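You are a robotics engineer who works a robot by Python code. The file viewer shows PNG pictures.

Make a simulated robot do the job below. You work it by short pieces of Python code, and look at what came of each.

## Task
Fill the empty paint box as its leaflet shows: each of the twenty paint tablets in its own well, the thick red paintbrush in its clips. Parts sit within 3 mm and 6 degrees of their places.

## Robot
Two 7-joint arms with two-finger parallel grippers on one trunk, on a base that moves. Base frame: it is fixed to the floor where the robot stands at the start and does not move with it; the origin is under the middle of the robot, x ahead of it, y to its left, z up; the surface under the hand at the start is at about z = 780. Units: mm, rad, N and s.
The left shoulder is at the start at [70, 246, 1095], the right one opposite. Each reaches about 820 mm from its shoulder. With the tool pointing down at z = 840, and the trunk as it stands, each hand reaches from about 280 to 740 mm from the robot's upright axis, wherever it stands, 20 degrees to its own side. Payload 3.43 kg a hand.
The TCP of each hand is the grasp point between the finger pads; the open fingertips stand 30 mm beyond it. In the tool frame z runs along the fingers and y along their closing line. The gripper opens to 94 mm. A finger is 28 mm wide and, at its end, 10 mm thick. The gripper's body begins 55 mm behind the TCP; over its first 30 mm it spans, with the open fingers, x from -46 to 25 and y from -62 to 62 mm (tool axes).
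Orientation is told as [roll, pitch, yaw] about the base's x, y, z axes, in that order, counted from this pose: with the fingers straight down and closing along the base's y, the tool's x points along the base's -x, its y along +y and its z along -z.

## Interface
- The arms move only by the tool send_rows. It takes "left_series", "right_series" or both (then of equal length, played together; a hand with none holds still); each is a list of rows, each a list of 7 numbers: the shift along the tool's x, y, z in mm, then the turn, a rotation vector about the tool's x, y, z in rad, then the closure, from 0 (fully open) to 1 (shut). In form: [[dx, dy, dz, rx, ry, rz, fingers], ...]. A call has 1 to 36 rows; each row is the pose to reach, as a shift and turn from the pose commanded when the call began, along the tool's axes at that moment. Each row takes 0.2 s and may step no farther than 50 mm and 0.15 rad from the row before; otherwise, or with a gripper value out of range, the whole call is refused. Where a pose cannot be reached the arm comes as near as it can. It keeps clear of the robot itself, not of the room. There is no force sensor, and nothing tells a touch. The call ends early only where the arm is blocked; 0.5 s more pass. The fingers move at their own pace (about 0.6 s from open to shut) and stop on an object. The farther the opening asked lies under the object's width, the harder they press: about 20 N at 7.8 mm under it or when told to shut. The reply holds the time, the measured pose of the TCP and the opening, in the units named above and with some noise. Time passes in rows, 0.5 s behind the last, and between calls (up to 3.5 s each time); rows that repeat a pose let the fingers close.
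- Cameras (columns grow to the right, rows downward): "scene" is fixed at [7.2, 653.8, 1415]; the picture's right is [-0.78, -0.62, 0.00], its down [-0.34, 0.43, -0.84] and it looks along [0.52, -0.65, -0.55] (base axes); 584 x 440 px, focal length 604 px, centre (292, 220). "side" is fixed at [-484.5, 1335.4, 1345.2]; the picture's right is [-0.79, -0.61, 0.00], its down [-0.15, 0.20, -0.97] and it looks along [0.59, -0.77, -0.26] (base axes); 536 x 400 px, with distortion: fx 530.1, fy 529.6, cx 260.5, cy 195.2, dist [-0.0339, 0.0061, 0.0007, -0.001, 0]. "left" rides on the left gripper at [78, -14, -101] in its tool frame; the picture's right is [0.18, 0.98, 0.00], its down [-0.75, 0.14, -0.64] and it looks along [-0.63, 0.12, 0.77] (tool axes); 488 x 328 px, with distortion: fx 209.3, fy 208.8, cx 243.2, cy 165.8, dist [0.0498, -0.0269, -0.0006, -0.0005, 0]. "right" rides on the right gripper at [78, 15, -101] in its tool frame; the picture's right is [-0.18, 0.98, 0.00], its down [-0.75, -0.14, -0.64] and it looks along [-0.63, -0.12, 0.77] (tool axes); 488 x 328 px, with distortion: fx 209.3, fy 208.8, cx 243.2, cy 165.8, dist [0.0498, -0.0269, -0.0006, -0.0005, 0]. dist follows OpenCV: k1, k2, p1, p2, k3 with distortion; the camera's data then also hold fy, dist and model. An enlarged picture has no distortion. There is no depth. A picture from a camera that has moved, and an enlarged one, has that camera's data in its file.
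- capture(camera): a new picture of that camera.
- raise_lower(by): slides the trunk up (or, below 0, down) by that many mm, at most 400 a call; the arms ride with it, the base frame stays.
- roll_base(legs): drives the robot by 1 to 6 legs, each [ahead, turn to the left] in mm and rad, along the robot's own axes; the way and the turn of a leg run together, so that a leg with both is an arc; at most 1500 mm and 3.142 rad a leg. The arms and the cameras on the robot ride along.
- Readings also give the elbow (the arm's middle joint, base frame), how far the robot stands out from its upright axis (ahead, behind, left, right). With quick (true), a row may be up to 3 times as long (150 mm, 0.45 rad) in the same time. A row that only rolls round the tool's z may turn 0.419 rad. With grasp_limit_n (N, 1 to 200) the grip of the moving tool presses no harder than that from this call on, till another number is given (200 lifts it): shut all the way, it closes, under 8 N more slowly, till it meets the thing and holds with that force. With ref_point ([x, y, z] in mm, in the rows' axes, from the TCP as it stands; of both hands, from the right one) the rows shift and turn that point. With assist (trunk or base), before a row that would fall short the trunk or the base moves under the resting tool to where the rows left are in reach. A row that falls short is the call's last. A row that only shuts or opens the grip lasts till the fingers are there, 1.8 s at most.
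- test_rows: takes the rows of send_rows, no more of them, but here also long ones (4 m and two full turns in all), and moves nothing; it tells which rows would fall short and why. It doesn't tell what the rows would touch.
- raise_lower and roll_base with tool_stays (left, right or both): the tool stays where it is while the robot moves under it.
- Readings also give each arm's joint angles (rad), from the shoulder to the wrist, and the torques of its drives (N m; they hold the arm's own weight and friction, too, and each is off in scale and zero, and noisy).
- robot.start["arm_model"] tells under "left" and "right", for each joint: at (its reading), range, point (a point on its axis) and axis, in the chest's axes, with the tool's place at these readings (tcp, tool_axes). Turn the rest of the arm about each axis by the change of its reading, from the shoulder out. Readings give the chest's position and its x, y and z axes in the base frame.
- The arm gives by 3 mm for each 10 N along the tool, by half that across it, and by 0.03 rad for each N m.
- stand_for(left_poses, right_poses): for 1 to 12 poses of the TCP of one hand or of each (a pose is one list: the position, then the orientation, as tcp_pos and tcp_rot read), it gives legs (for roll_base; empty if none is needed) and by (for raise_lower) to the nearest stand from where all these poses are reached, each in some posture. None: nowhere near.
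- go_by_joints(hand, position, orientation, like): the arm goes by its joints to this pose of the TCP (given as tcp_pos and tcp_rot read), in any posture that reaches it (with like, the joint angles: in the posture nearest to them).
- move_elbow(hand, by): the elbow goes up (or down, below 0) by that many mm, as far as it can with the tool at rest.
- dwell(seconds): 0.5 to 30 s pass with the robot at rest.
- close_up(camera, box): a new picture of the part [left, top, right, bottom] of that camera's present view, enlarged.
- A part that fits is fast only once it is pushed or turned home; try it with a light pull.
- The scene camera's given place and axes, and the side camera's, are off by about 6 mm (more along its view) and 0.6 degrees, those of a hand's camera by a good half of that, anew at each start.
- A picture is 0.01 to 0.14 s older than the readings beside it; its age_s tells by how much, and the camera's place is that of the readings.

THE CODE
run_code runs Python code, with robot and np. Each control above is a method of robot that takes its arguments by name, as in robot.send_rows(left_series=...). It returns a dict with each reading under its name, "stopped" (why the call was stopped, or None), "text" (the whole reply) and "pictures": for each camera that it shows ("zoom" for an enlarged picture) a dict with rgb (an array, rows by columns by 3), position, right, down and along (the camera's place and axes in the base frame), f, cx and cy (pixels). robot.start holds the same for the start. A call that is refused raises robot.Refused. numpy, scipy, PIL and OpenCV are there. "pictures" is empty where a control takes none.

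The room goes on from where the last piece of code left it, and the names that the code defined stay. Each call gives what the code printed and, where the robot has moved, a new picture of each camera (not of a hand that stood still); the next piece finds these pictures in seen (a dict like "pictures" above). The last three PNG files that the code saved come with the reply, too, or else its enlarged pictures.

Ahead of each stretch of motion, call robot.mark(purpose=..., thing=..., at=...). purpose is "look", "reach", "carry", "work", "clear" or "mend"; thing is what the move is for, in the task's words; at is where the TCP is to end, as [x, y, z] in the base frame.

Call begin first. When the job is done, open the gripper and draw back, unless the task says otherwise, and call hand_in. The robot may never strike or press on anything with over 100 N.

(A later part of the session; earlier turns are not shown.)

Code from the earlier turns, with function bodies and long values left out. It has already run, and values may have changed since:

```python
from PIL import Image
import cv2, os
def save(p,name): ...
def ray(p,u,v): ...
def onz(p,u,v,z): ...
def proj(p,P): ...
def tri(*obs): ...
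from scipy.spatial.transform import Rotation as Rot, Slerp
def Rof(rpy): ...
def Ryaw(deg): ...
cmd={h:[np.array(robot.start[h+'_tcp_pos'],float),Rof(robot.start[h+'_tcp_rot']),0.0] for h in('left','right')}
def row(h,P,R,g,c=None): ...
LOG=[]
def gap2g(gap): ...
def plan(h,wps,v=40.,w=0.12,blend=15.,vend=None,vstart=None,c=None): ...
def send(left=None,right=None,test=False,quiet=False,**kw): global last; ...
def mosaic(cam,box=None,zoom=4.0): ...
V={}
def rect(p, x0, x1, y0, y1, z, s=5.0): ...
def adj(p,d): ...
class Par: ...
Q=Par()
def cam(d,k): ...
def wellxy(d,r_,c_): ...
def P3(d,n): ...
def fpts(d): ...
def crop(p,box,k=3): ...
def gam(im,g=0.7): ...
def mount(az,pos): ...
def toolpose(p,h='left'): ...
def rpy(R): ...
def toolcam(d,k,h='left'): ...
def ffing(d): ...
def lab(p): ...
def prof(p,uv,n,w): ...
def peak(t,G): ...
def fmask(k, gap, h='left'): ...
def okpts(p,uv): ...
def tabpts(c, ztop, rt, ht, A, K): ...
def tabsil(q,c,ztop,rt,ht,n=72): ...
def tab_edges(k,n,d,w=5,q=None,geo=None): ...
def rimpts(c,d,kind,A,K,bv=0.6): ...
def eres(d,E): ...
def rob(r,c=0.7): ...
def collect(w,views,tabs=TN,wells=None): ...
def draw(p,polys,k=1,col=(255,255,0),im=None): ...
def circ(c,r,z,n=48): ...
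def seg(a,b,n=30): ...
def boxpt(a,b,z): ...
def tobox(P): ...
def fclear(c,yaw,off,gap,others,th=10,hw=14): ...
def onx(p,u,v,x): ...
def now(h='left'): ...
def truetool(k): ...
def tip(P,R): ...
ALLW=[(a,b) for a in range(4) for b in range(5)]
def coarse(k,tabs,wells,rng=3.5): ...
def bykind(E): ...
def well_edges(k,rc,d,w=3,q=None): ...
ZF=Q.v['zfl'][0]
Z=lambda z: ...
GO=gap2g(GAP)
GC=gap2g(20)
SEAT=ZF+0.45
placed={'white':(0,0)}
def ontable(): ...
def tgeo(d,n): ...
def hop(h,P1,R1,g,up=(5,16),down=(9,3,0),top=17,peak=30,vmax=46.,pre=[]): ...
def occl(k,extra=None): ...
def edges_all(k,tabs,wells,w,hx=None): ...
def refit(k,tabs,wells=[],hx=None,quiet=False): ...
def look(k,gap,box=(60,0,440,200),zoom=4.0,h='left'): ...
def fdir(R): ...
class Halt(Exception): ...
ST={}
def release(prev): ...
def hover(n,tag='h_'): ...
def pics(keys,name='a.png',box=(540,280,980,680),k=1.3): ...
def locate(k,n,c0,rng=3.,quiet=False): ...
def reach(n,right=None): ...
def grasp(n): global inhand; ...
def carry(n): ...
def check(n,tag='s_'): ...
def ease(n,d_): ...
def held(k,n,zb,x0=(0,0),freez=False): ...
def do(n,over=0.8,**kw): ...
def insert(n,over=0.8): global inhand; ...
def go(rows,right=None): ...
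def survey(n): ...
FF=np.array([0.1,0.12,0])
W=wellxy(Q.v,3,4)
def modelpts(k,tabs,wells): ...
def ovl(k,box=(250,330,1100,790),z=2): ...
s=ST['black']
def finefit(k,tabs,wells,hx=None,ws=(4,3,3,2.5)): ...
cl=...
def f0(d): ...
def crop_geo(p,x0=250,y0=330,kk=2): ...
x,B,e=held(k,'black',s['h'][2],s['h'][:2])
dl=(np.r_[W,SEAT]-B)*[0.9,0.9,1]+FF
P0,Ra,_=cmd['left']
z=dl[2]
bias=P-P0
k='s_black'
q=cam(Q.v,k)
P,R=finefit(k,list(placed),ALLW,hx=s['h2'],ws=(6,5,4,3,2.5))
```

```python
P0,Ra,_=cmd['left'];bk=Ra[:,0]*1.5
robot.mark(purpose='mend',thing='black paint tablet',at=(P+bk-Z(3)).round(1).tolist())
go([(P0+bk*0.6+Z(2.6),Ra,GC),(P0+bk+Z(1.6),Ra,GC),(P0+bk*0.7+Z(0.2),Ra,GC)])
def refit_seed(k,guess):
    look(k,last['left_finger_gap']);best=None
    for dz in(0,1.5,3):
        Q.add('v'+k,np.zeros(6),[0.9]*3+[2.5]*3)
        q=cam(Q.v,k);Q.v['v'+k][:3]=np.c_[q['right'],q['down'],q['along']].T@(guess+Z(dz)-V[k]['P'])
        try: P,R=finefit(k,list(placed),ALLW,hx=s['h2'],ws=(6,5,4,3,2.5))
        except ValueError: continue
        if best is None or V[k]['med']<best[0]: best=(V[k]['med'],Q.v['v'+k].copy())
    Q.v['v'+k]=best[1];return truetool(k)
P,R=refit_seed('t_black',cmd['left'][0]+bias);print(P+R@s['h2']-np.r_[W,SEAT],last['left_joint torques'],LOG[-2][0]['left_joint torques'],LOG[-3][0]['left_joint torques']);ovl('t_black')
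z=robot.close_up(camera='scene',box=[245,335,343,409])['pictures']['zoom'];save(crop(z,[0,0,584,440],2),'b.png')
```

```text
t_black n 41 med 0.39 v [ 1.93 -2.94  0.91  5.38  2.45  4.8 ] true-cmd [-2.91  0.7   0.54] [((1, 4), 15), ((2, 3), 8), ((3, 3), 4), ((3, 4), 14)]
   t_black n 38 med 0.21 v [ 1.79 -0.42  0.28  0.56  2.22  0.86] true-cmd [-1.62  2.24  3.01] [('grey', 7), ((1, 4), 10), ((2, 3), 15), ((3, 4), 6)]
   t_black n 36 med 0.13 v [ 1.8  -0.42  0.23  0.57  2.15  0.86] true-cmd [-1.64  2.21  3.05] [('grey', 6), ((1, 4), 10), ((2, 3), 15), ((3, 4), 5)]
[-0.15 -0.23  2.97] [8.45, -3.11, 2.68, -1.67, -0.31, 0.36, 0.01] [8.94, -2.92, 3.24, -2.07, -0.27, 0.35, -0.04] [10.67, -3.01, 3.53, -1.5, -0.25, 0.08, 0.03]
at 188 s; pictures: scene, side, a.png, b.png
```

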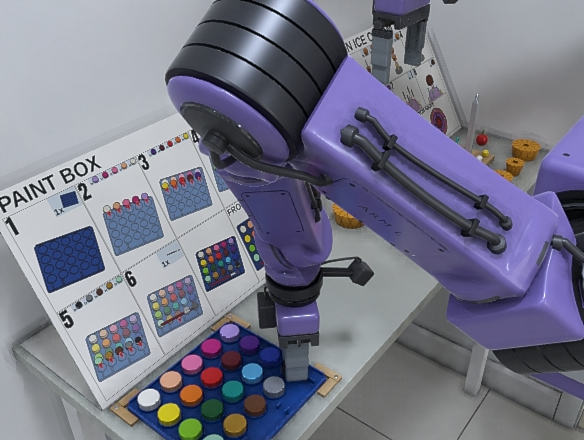

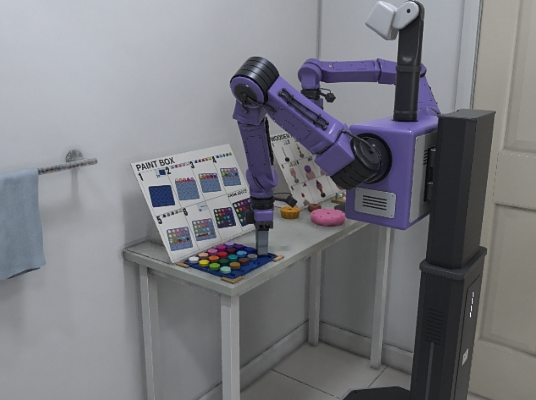

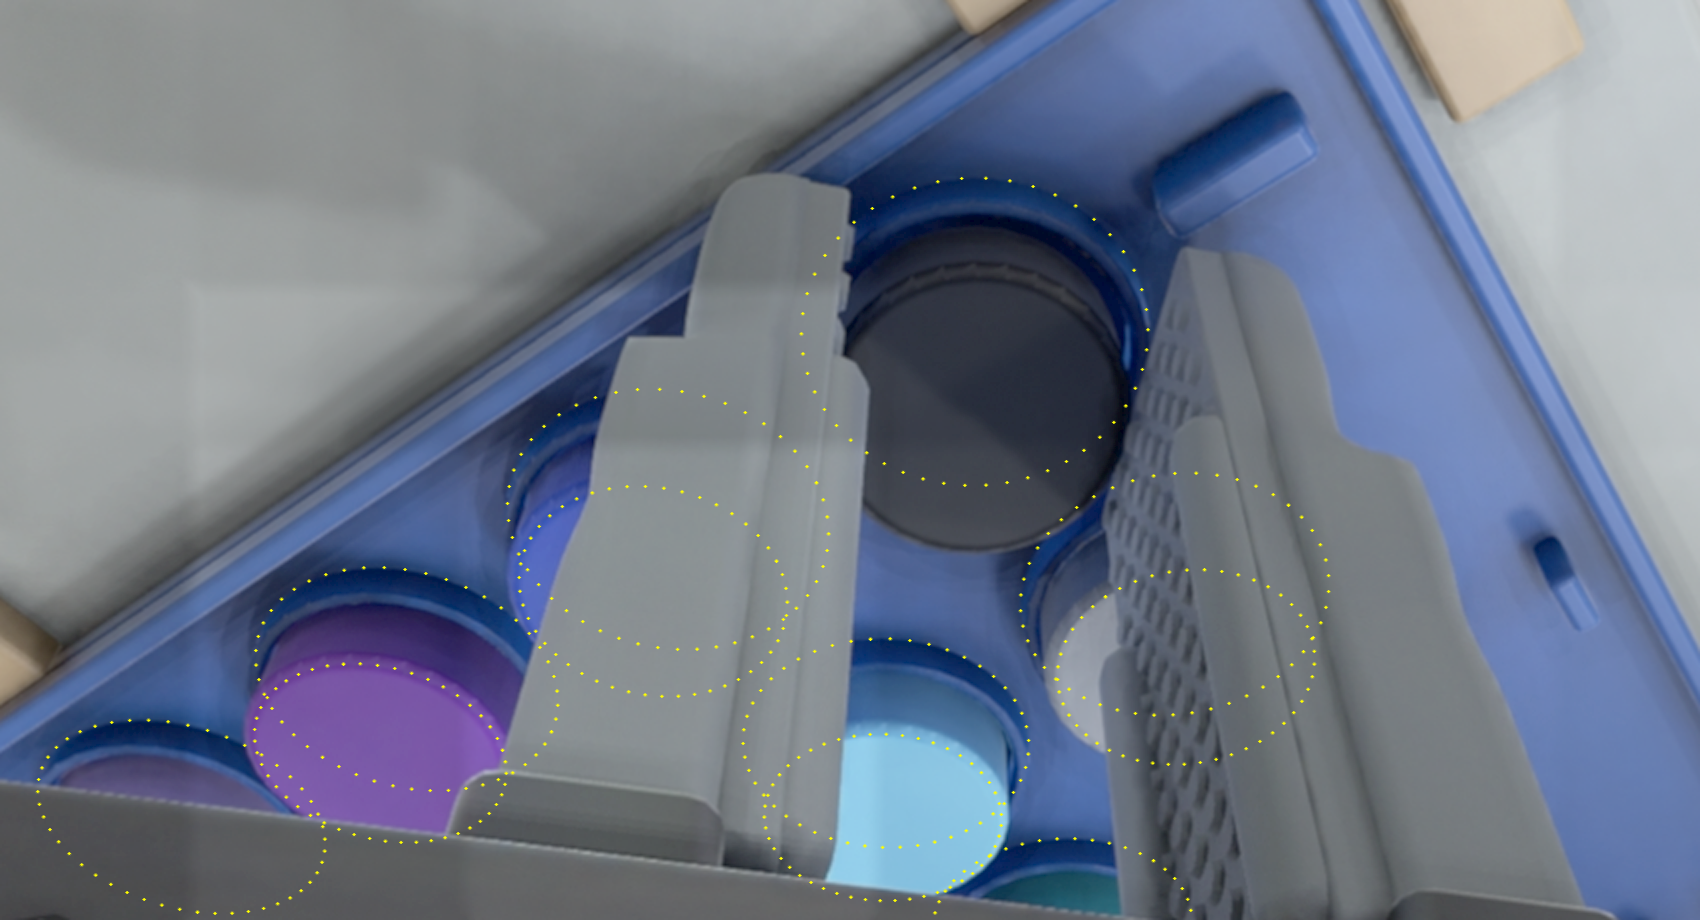

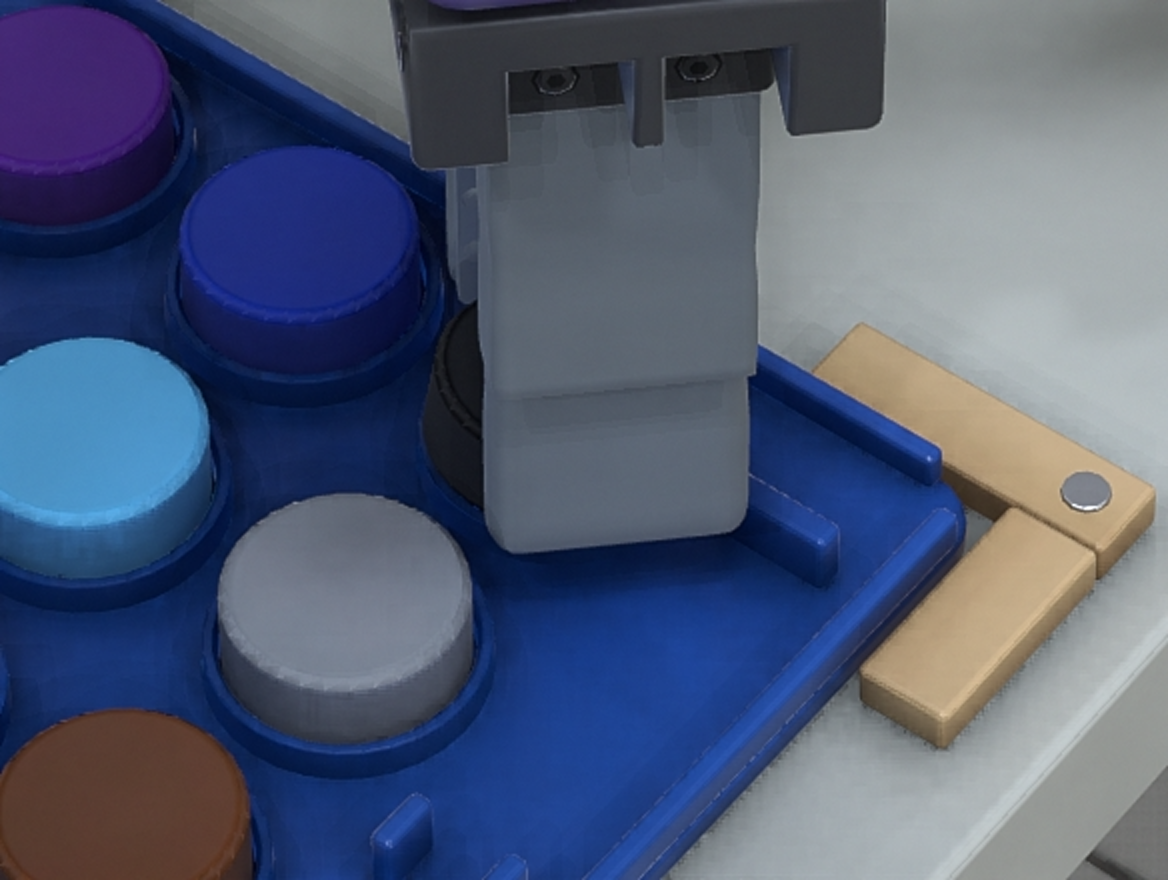

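```python
P0,Ra,_=cmd['left'];bk=Ra[:,0]*0.9
go([(P0+Z(4.2),Ra,GC),(P0+bk+Z(4.2),Ra,GC),(P0+bk+Z(2.2),Ra,GC),(P0+bk*0.3+Z(0.3),Ra,GC)])
P,R=refit_seed('u_black',cmd['left'][0]+bias);print(P+R@s['h2']-np.r_[W,SEAT],last['left_joint torques']);ovl('u_black')
z=robot.close_up(camera='scene',box=[245,335,343,409])['pictures']['zoom'];save(crop(z,[0,0,584,440],2),'b.png')
```

```text
u_black n 36 med 0.29 v [ 1.12  0.44 -0.18 -0.62  0.99 -0.03] true-cmd [-2.08  1.56  2.96] [('grey', 7), ((1, 4), 10), ((2, 3), 15), ((3, 3), 2), ((3, 4), 2)]
   u_black n 37 med 0.28 v [ 1.17  0.46 -0.23 -0.66  0.98  0.35] true-cmd [-2.13  1.58  3.02] [('grey', 7), ((1, 4), 10), ((2, 3), 15), ((3, 3), 3), ((3, 4), 2)]
   u_black n 36 med 0.29 v [ 1.12  0.44 -0.18 -0.64  0.99  0.06] true-cmd [-2.08  1.56  2.96] [('grey', 7), ((1, 4), 10), ((2, 3), 15), ((3, 3), 2), ((3, 4), 2)]
[-0.92 -1.08  3.23] [9.73, -3.12, 2.87, -2.24, -0.52, 0.26, 0.02]
at 189 s; pictures: scene, side, a.png, b.png
```

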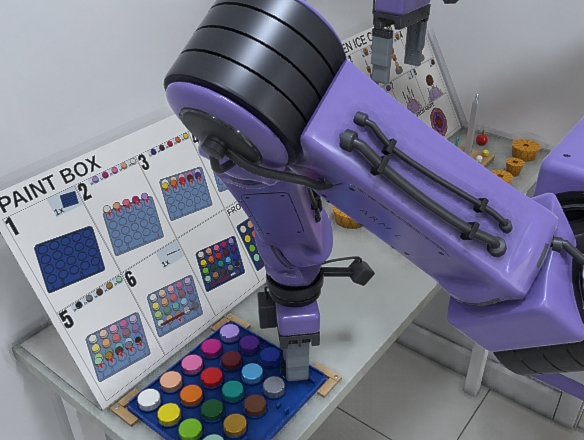

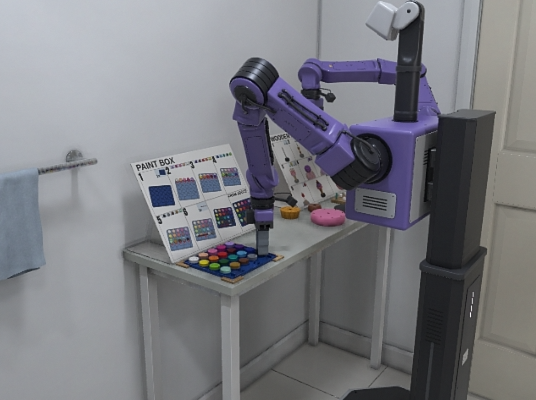

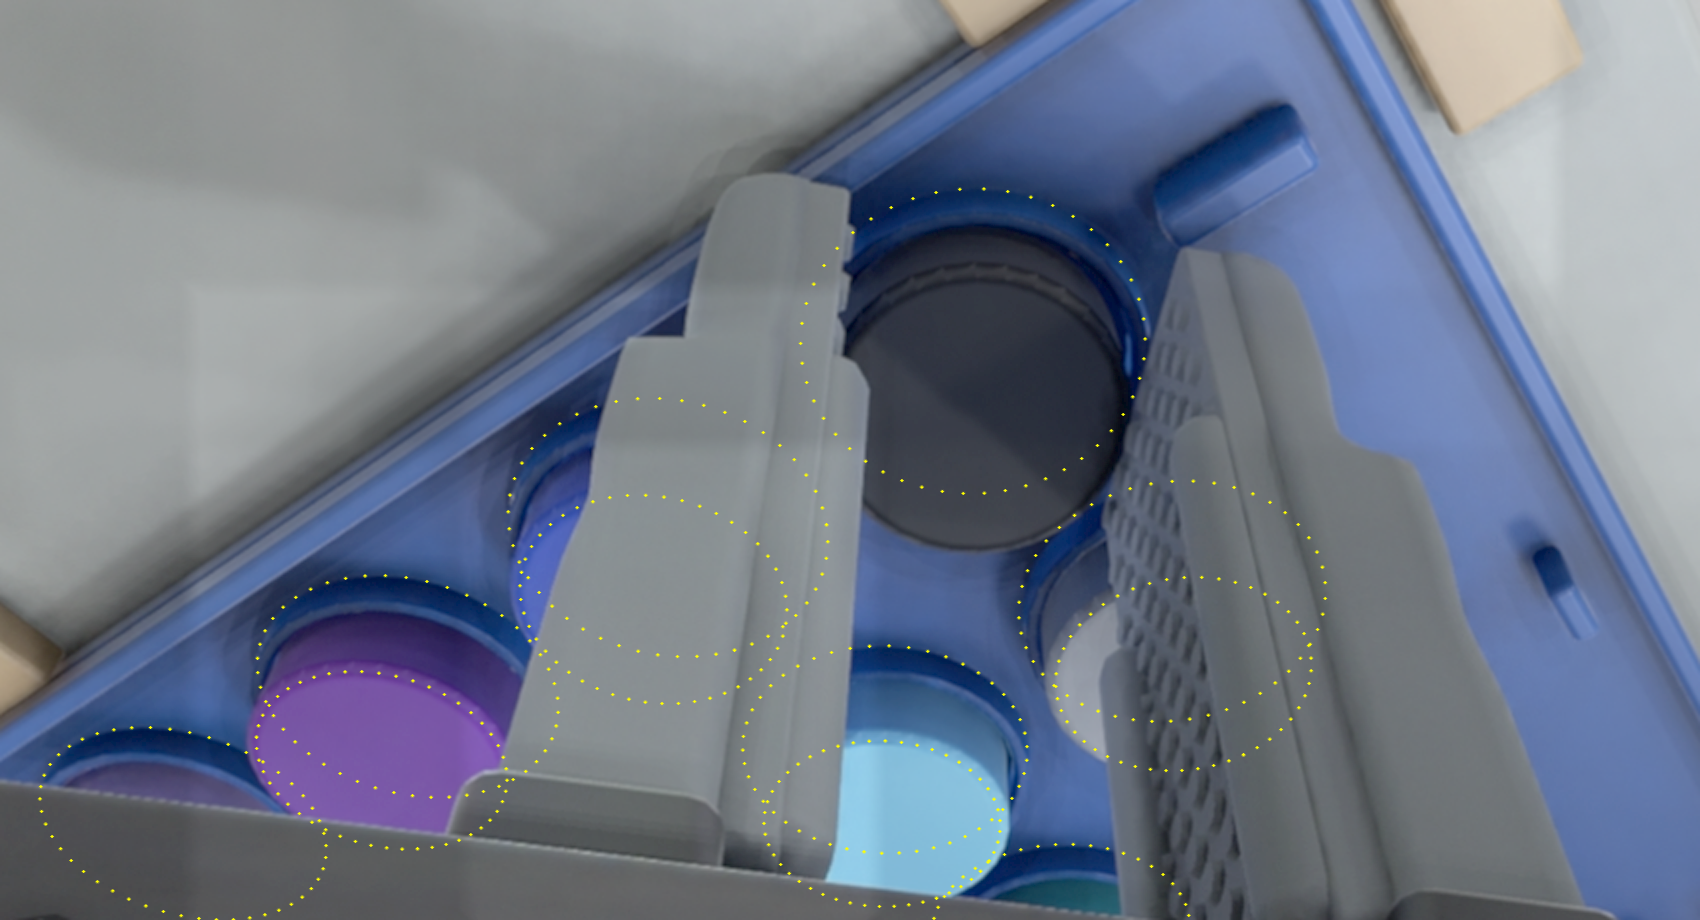

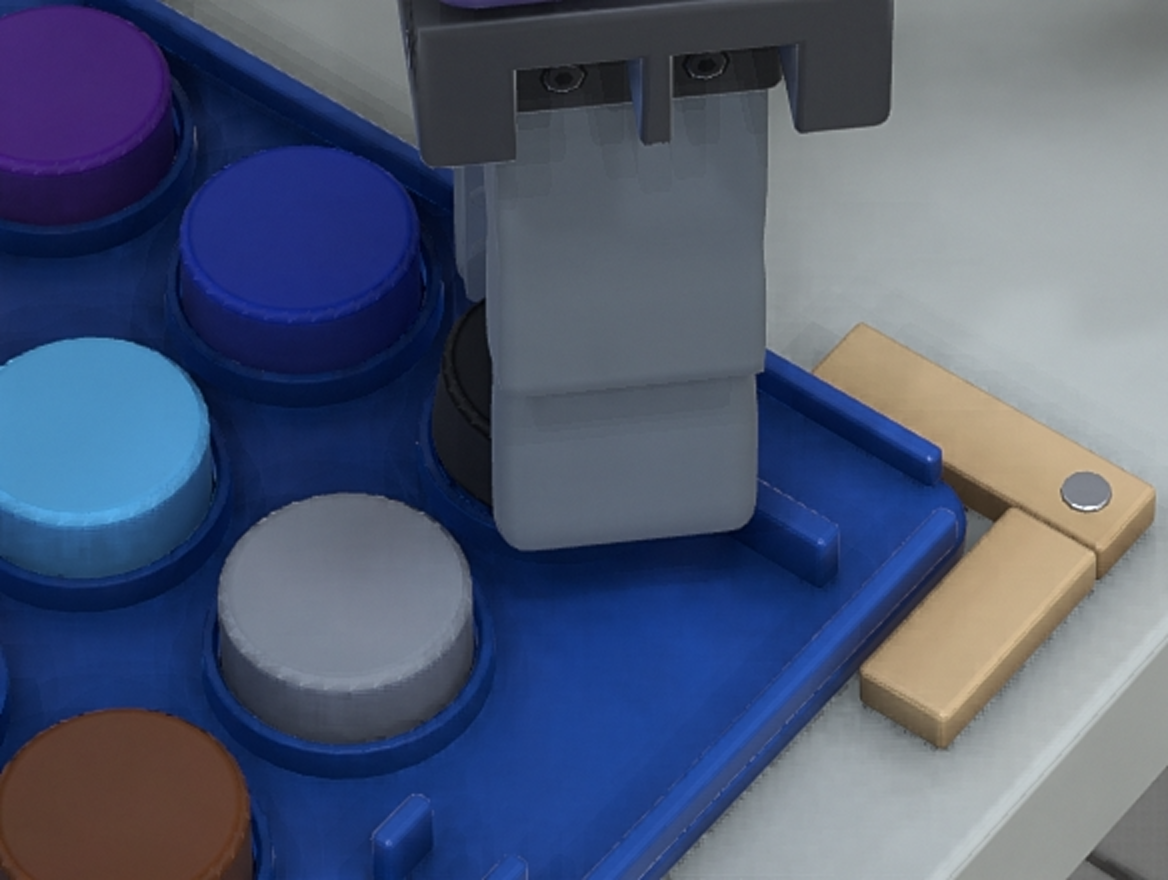

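```python
P0,Ra,_=cmd['left'];bk=Ra[:,0]*1.25
go([(P0+Z(4.0),Ra,GC),(P0+bk+Z(4.0),Ra,GC),(P0+bk+Z(1.8),Ra,GC),(P0+bk*0.7+Z(0.0),Ra,GC)])
P,R=refit_seed('w_black',cmd['left'][0]+bias);print(P+R@s['h2']-np.r_[W,SEAT],last['left_joint torques']);ovl('w_black')
z=robot.close_up(camera='scene',box=[245,335,343,409])['pictures']['zoom'];Image.fromarray(gam(crop(z,[120,100,440,340],4)['rgb'],0.6)).save('b.png')
```

```text
w_black n 33 med 0.22 v [ 1.11  0.51 -0.44 -1.06  0.95  0.87] true-cmd [-1.29  2.17  0.92] [('grey', 7), ((1, 4), 10), ((2, 3), 15), ((3, 3), 1)]
   w_black n 33 med 0.2 v [ 1.11  0.51 -0.4  -1.05  0.96  0.89] true-cmd [-1.28  2.19  0.88] [('grey', 7), ((1, 4), 10), ((2, 3), 15), ((3, 3), 1)]
   w_black n 33 med 0.23 v [ 1.11  0.51 -0.44 -1.05  0.95  0.85] true-cmd [-1.29  2.17  0.91] [('grey', 7), ((1, 4), 10), ((2, 3), 15), ((3, 3), 1)]
[-0.62 -1.07  1.1 ] [10.53, -2.96, 3.55, -1.06, -0.02, 0.01, 0.03]
at 191 s; pictures: scene, side, a.png, b.png
```

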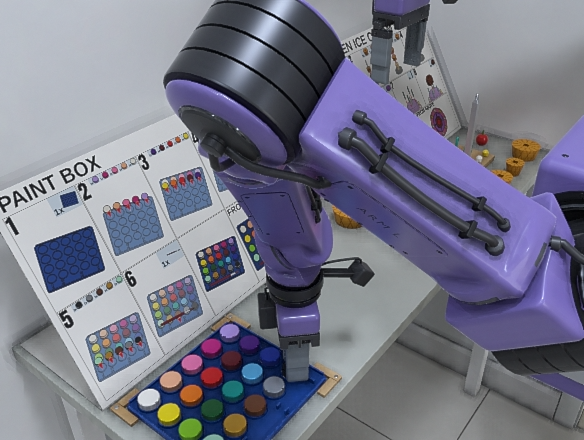

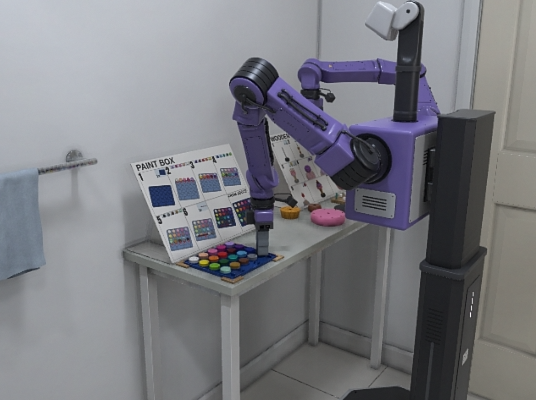

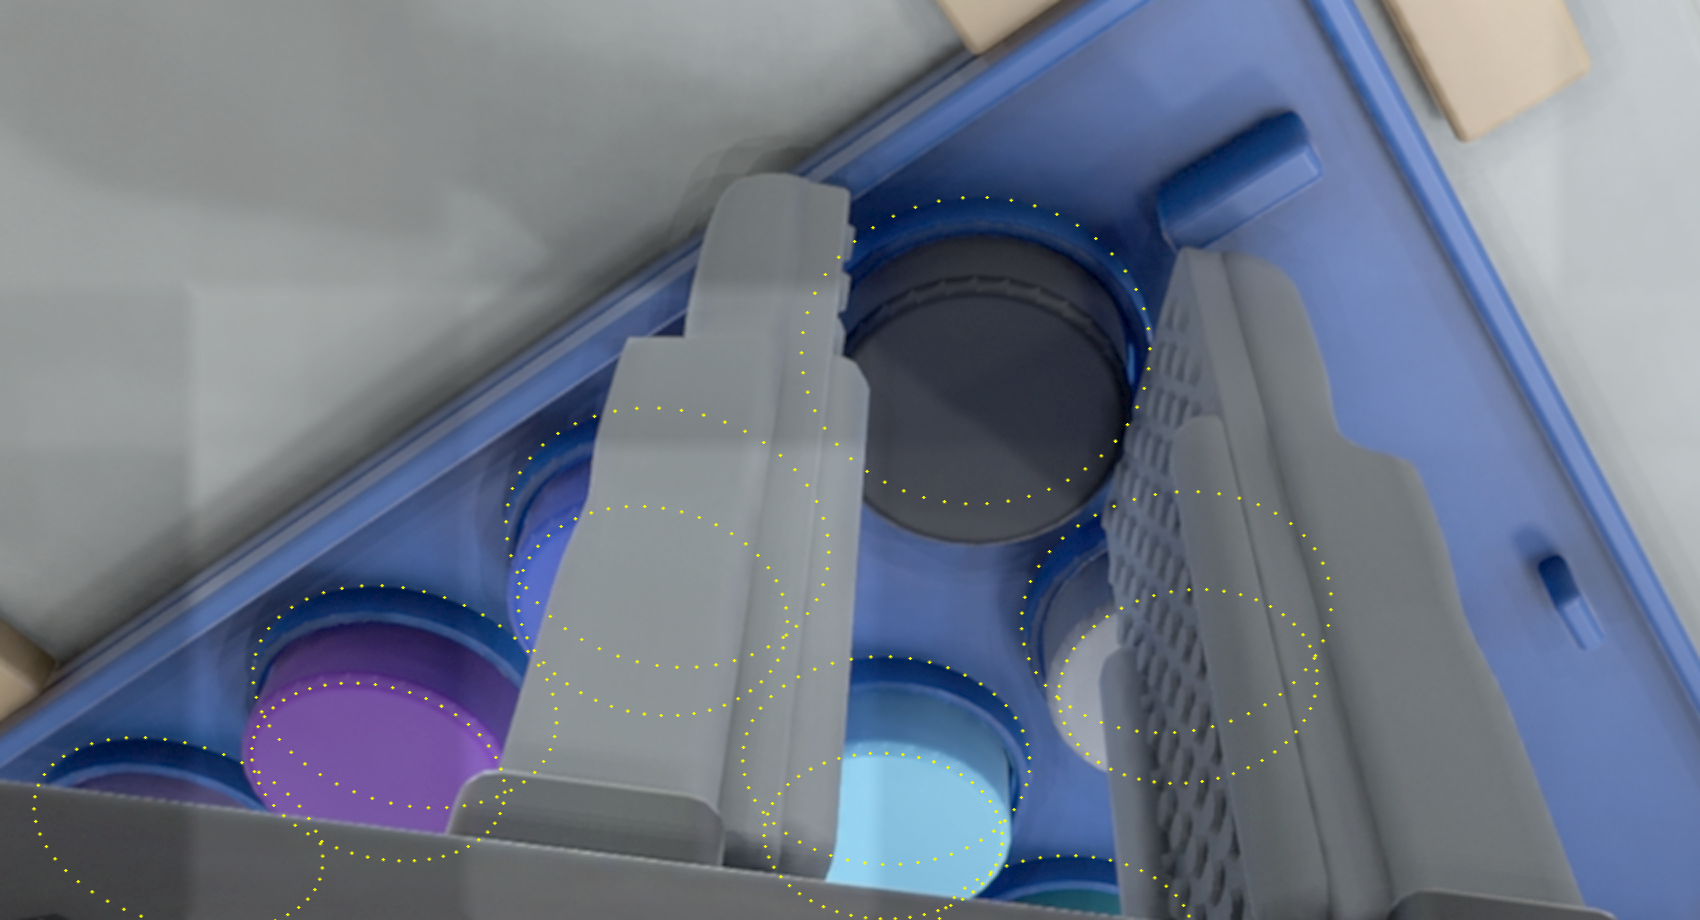

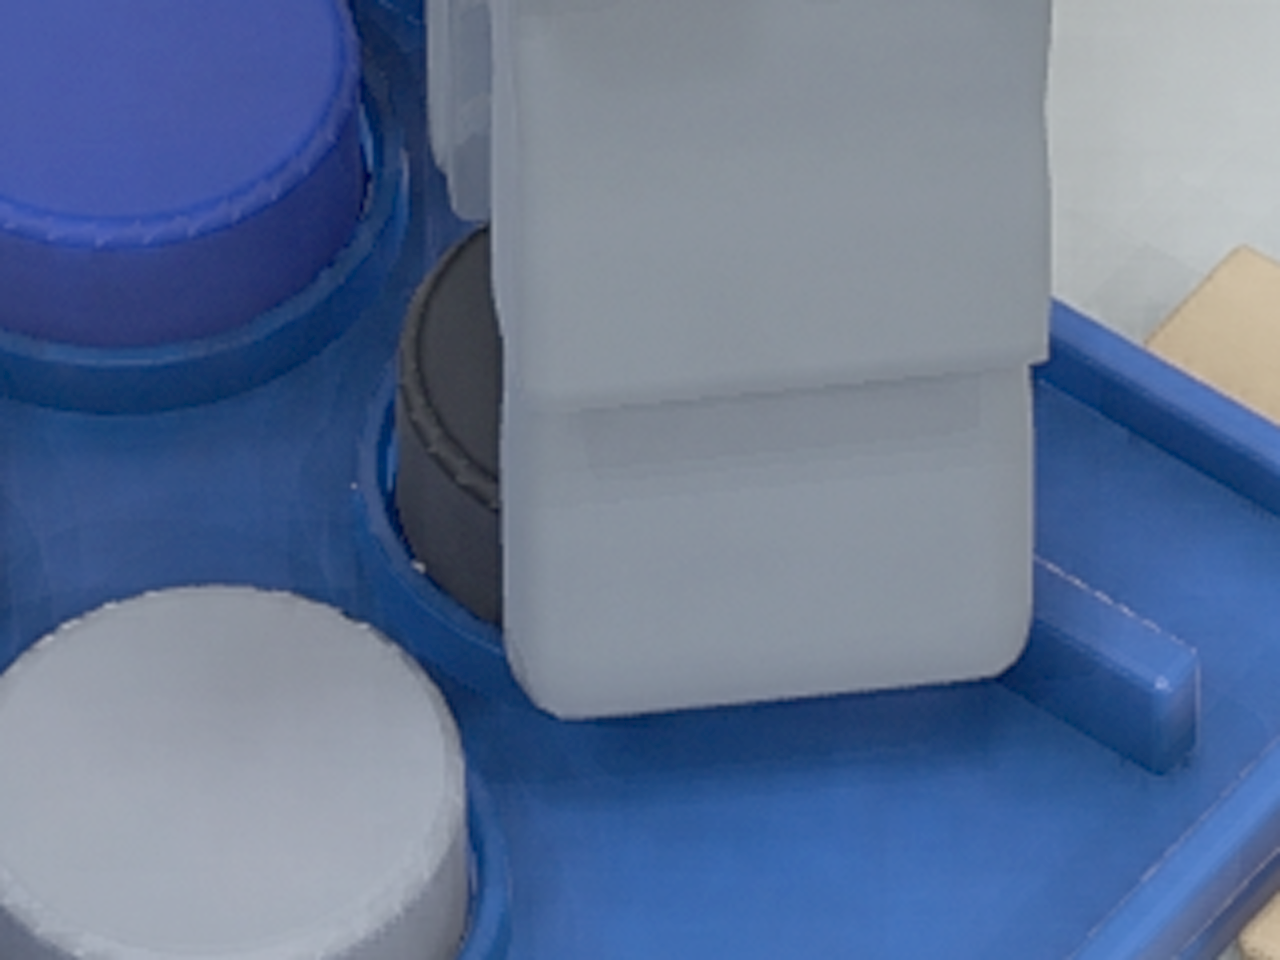

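```python
placed['black']=(3,4);inhand=None
cC,cD,cR0,cS=[cam(Q.v,k) for k in('C','D','right0','scene0')]
print('end',tri((cC,210,170),(cS,1017,176),(cR0,301,391.3)))
rc_=crop(cR0,[230,350,470,680],4)
for nm,u in{'end':(287,167),'tip':(413,1160),'ferrule':(381,905),'edgeL':(305,600),'edgeR':(377,600),'postNL':(238,413),'postNR':(404,378),'postFL':(303,850),'postFR':(453,822)}.items(): print(nm,onz(rc_,*u,797.1 if 'post' not in nm else 800))
print('post NR',tri((cC,210,322),(rc_,404,378)),'NL',tri((cC,85,230),(rc_,238,413)),'FR',tri((cC,74,503),(rc_,453,822)))
def tf(P,R,dx,th):
    Rz=Rot.from_euler('z',-np.radians(th)).as_matrix();return Rz@(np.array(P,float)-[dx,0,0]),Rz@R
Rp=Rof([np.radians(6),0,np.radians(1.5)])
seq=[((450,50,900),Ryaw(20)),((560,-85,880),Rp),((617,-78,870),Rp),((617,-74,824),Rp),((617,-78,860),Rp),((500,-70,865),Rp),((400,100,860),Ryaw(-45)),((337,302,850),Ryaw(-90)),((337,302,808),Ryaw(-90))]
for dx,th in((0,0),(25,0),(40,0),(60,0),(0,-6),(0,-10),(0,-14)):
    t=robot.test_rows(left_series=[row('left',*tf(p_,r_,dx,th),0.8) for p_,r_ in seq]);print(dx,th,t['text'][:230])
```

```text
end (array([560.02, -73.03, 797.19]), [0.2, 0.4, 0.2])
end [560.35 -72.86 797.1 ]
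tip [711.44 -68.   797.1 ]
ferrule [666.15 -69.41 797.1 ]
edgeL [617.53 -75.66 797.1 ]
edgeR [619.23 -66.56 797.1 ]
postNL [588.82 -81.74 800.  ]
postNR [587.99 -61.42 800.  ]
postFL [653.37 -79.35 800.  ]
postFR [652.66 -59.24 800.  ]
post NR (array([590.86, -61.04, 793.41]), [0.4, 0.4]) NL (array([590.96, -81.71, 795.02]), [0.4, 0.4]) FR (array([655.84, -58.87, 794.91]), [0.2, 0.2])
0 0 left hand would fall short: row 3, 4, 5 (row 3: joint 2 at its end (1 is at the shoulder); short by 27.0 mm and 0.0 rad; another posture of the arm reaches the last pose; with assist the robot looks for a place from which the rows
25 0 left hand would fall short: row 4 (row 4: the arm would meet the robot's body; short by 23.0 mm and 0.0 rad; another posture of the arm reaches the last pose; with assist the robot looks for a place from which the rows are in reac
40 0 left hand would fall short: row 8, 9 (row 8: joint 4 at its end (1 is at the shoulder); short by 69.0 mm and 0.262 rad; another posture of the arm reaches the last pose; with assist the robot looks for a place from which the rows 
60 0 left hand would fall short: row 8, 9 (row 8: joint 4 at its end (1 is at the shoulder); short by 119.0 mm and 0.436 rad; the last pose is in reach with the trunk moved by 50.0 mm; with assist the robot looks for a place from which
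0 -6 every row is in reach
0 -10 left hand would fall short: row 8 (row 8: joint 4 at its end (1 is at the shoulder); short by 77.0 mm and 0.279 rad; another posture of the arm reaches the last pose; with assist the robot looks for a place from which the rows are
0 -14 left hand would fall short: row 8, 9 (row 8: joint 4 at its end (1 is at the shoulder); short by 119.0 mm and 0.436 rad; the last pose is in reach with the trunk moved by 50.0 mm; with assist the robot looks for a place from which
at 191 s; pictures: scene, side
```

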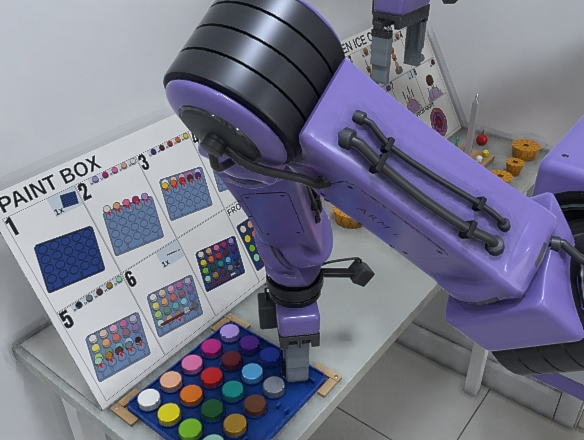

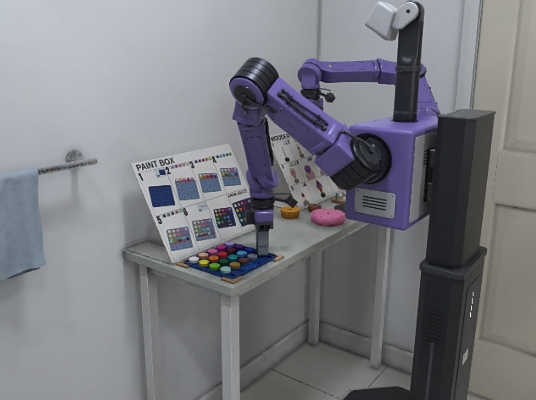

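```python
Rp=Rof([np.radians(5),0,np.radians(1.8)])
def mkseq(m):
    return [((450,50,880),Ryaw(20)),((560,-80,870),Rp),((617+m,-77-m,860),Rp),((617+m,-74-m,822),Rp),((617+m,-77-m,860),Rp),((520,-70,865),Rp),((420,100,860),Ryaw(-45)),((337-m,302,850),Ryaw(-90)),((337-m,302,808),Ryaw(-90))]
for dz in(0,25,50):
  for th in(-5,-6,-7,-8,-9,-11):
    o_=[]
    for m in(0,8):
        t=robot.test_rows(left_series=[row('left',*tf(np.array(p_)-Z(dz),r_,0,th),0.8) for p_,r_ in mkseq(m)]);o_.append(t['text'].replace('left hand would fall short:','')[:75])
    print(dz,th,o_)
print(last['left_joint angles'],last['stands out'])
```

```text
0 -5 ['every row is in reach', ' row 3, 4, 5, 8 (row 3: joint 2 at its end (1 is at the shoulder); short by']
0 -6 ['every row is in reach', ' row 3, 4, 8 (row 3: joint 2 at its end (1 is at the shoulder); short by 4.']
0 -7 ['every row is in reach', ' row 8 (row 8: joint 4 at its end (1 is at the shoulder); short by 38.0 mm ']
0 -8 [' row 8 (row 8: joint 4 at its end (1 is at the shoulder); short by 24.0 mm ', ' row 8 (row 8: joint 4 at its end (1 is at the shoulder); short by 50.0 mm ']
0 -9 [' row 8 (row 8: joint 4 at its end (1 is at the shoulder); short by 43.0 mm ', ' row 8, 9 (row 8: joint 4 at its end (1 is at the shoulder); short by 62.0 ']
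0 -11 [' row 8, 9 (row 8: joint 4 at its end (1 is at the shoulder); short by 67.0 ', ' row 8, 9 (row 8: joint 4 at its end (1 is at the shoulder); short by 86.0 ']
25 -5 ['every row is in reach', ' row 3, 4, 5 (row 3: joint 2 at its end (1 is at the shoulder); short by 12']
25 -6 ['every row is in reach', ' row 3, 4, 5 (row 3: the arm is stretched; short by 7.0 mm and 0.0 rad; ano']
25 -7 ['every row is in reach', ' row 4, 8 (row 4: the arm is stretched; short by 38.0 mm and 0.0 rad; anoth']
25 -8 ['every row is in reach', ' row 8 (row 8: joint 4 at its end (1 is at the shoulder); short by 25.0 mm ']
25 -9 ['every row is in reach', ' row 8 (row 8: joint 4 at its end (1 is at the shoulder); short by 38.0 mm ']
25 -11 [' row 8 (row 8: joint 4 at its end (1 is at the shoulder); short by 46.0 mm ', ' row 8 (row 8: joint 4 at its end (1 is at the shoulder); short by 69.0 mm ']
50 -5 [' row 3, 4 (row 3: the arm is stretched; short by 4.0 mm and 0.0 rad; anothe', ' row 3, 4, 5 (row 3: joint 2 at its end (1 is at the shoulder); short by 16']
50 -6 ['every row is in reach', ' row 3, 4, 5 (row 3: the arm is stretched; short by 11.0 mm and 0.0 rad; an']
50 -7 ['every row is in reach', ' row 3, 4, 5 (row 3: the arm is stretched; short by 6.0 mm and 0.0 rad; ano']
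50 -8 ['every row is in reach', ' row 4 (row 4: the arm is stretched; short by 28.0 mm and 0.0 rad; another ']
50 -9 ['every row is in reach', 'every row is in reach']
50 -11 ['every row is in reach', ' row 8 (row 8: joint 4 at its end (1 is at the shoulder); short by 35.0 mm ']
[2.457, 0.503, 0.337, 2.314, -1.073, -0.735, 2.133] [526.0, 272.0, 449.0, 508.0]
at 191 s; pictures: scene, side
```

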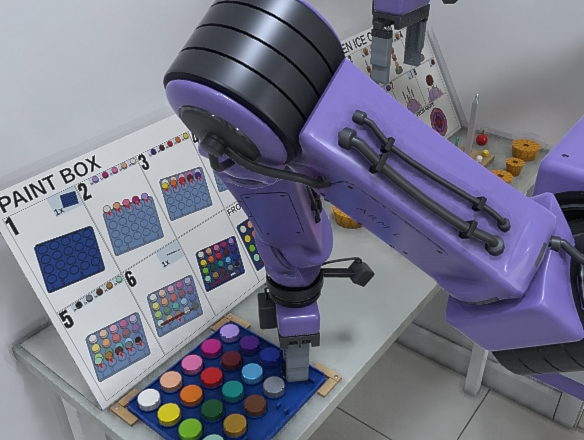

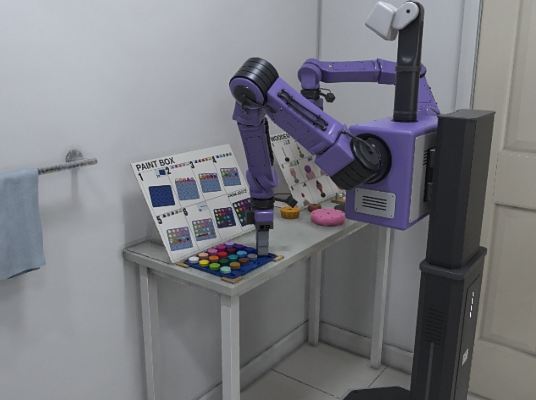

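```python
zl=mosaic('scene',[222,195,300,280],6.0)
src=np.array([(716,196),(854,102),(783,338),(917,240)],float)
# map the old scene mosaic's points into this one
S0=V['scene0'];src=(src-[S0['cx'],S0['cy']])/S0['f']*zl['f']+[zl['cx'],zl['cy']]
def dst(a,b,s=6): return ((105-b)*s,(85-a)*s)
D=np.float32([dst(57,76),dst(57,-76),dst(-57,76),dst(-57,-76)])
outs=[]
for im,pp in((V['left0']['rgb'],[(296,338),(92,303),(345,234),(153,198)]),(V['right0']['rgb'],None),(V['scene0']['rgb'],[(716,196),(854,102),(783,338),(917,240)])):
    if pp is None: continue
    H=cv2.getPerspectiveTransform(np.float32(pp),D);outs.append(cv2.warpPerspective(im,H,(1260,1150),flags=cv2.INTER_CUBIC))
Image.fromarray(gam(np.vstack([outs[0],outs[1][760:]]),0.55)).save('a.png')
```

```text
at 191 s; pictures: a.png
```

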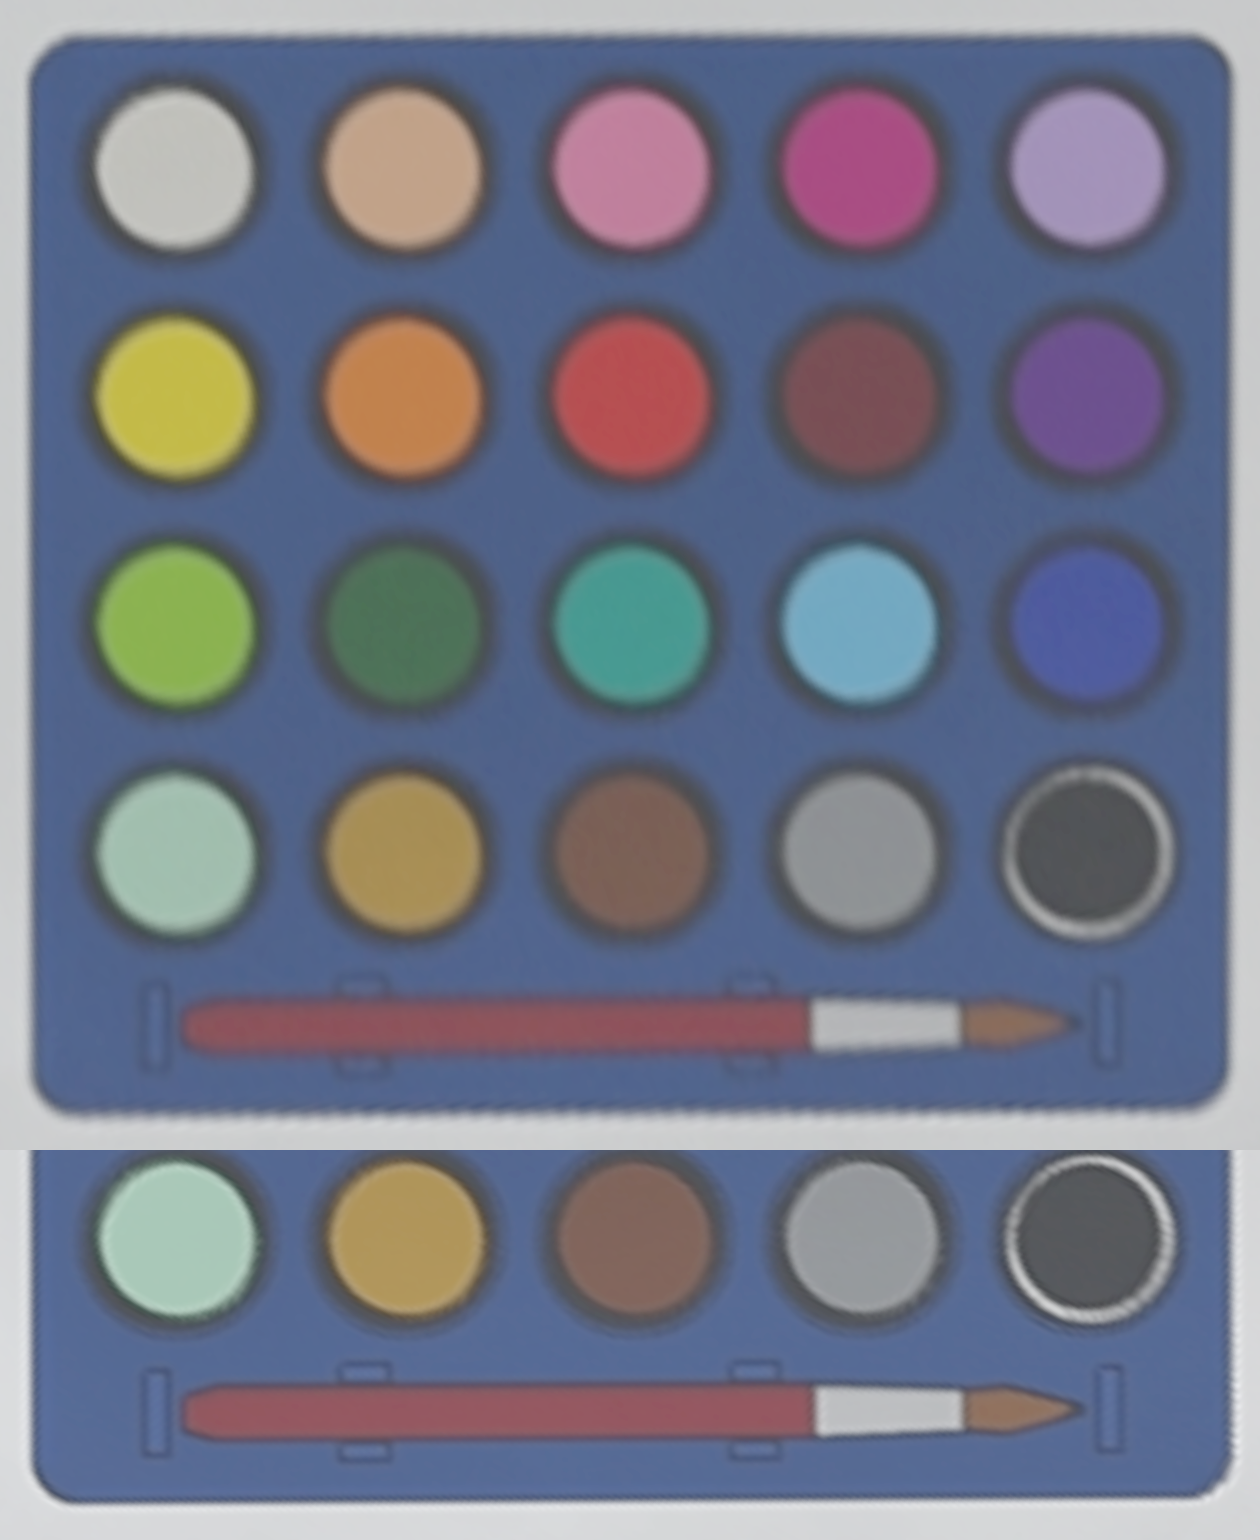

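```python
robot.mark(purpose='clear',thing='black paint tablet',at=[400,170,870])
P0,Ra,_=cmd['left'];G20=gap2g(21)
rows=[(P0,Ra,GO),(P0+Z(7),Ra,GO),(P0+Z(19),Ra,GO)]
for s_,g_ in((0.12,GO),(0.4,G20),(0.72,G20),(0.93,G20),(1,G20)):
    rows.append((P0+Z(19)+(np.array([400,170,870.])-P0-Z(19))*[s_,s_,s_**0.5],Ryaw(45-22*s_),g_))
r=go(rows)
b0=np.array(r['robot x, y, heading']);Pb,Rb=now()
robot.mark(purpose='reach',thing='thick red paintbrush',at=[616,-73.5,825])
r=robot.roll_base(legs=[[0,-0.175]]);print(r['text'])
def rebase(b0,b1):
    Rz=Rot.from_euler('z',b1[2]-b0[2]).as_matrix()
    for h in cmd: cmd[h]=[Rz@(cmd[h][0]-np.r_[b0[:2],0])+np.r_[b1[:2],0],Rz@cmd[h][1],cmd[h][2]]
print('before',Pb-cmd['left'][0],(rpy(Rb)-rpy(cmd['left'][1]))*1000)
rebase(b0,np.array(r['robot x, y, heading']));last=r
Pa,Ra=now();print('after',Pa-cmd['left'][0],(rpy(Ra)-rpy(cmd['left'][1]))*1000,cmd['left'][0])
```

```text
time_s: 194.4
left_tcp_pos: [421.5, 99.0, 871.2]
left_tcp_rot: [0.0, -0.003, 0.226]
left_finger_gap: 20.7
left_joint angles: [2.436, 0.565, 0.541, 2.199, -0.873, -0.997, 1.754]
left_joint torques: [11.91, -2.18, 4.87, -2.52, -0.19, -0.01, 0.01]
left_elbow: [317.7, 338.0, 1272.5]
right_tcp_pos: [429.6, -293.5, 1089.7]
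right_tcp_rot: [0.001, 0.001, -0.177]
right_finger_gap: 94.2
right_joint angles: [2.532, 0.756, 0.901, 1.758, 1.621, 1.873, -2.978]
right_joint torques: [11.77, -4.15, 7.74, -4.69, -0.02, 0.0, 0.05]
right_elbow: [138.1, -459.1, 1272.0]
trunk travel left (down, up): [-675.0, 165.0]
robot x, y, heading: [2.3, -1.9, -0.175]
stands out: [527.0, 272.0, 463.0, 509.0]
chest position: [-0.1, -0.3, 1095.6]
chest axes: [[0.9848, -0.1739, 0.0], [0.1739, 0.9848, 0.0006], [-0.0001, -0.0006, 1.0]]
before [-0.45  1.99  1.59] [-0.66 -2.59 -1.91]
after [-0.89  2.51  1.27] [ 1.07 -0.72  0.45] [424.77  96.75 870.  ]
at 194 s; pictures: scene, right, left, side
```

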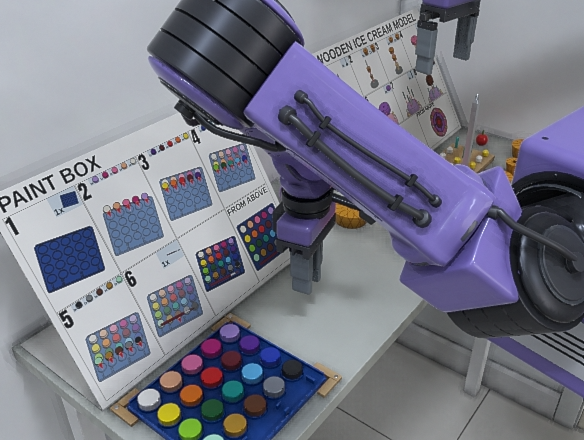

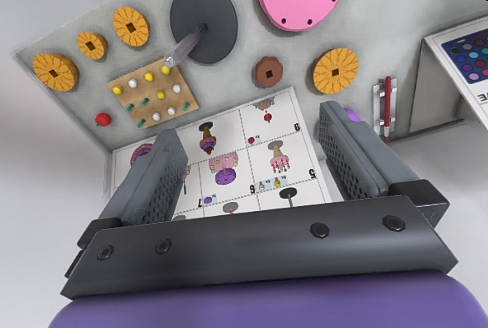

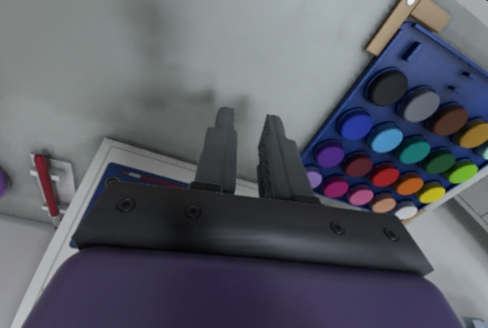

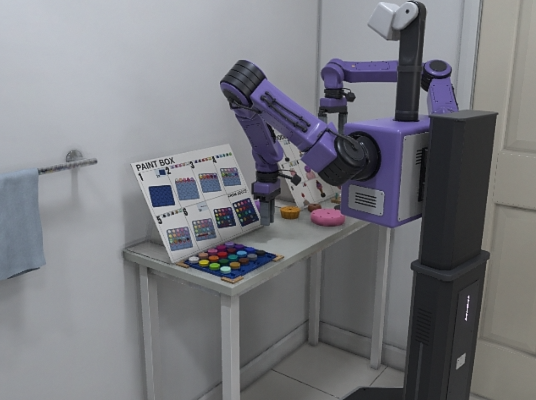

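```python
look('T1',20.7,box=(0,0,488,240));V['rightT']=mosaic('right',[330,40,460,170],6.0);V['sceneT']=mosaic('scene',[100,300,350,440],6.0)
save(V['T1'],'a.png');save(V['rightT'],'b.png');save(V['sceneT'],'c.png')
```

```text
at 194 s; pictures: a.png, b.png, c.png
```

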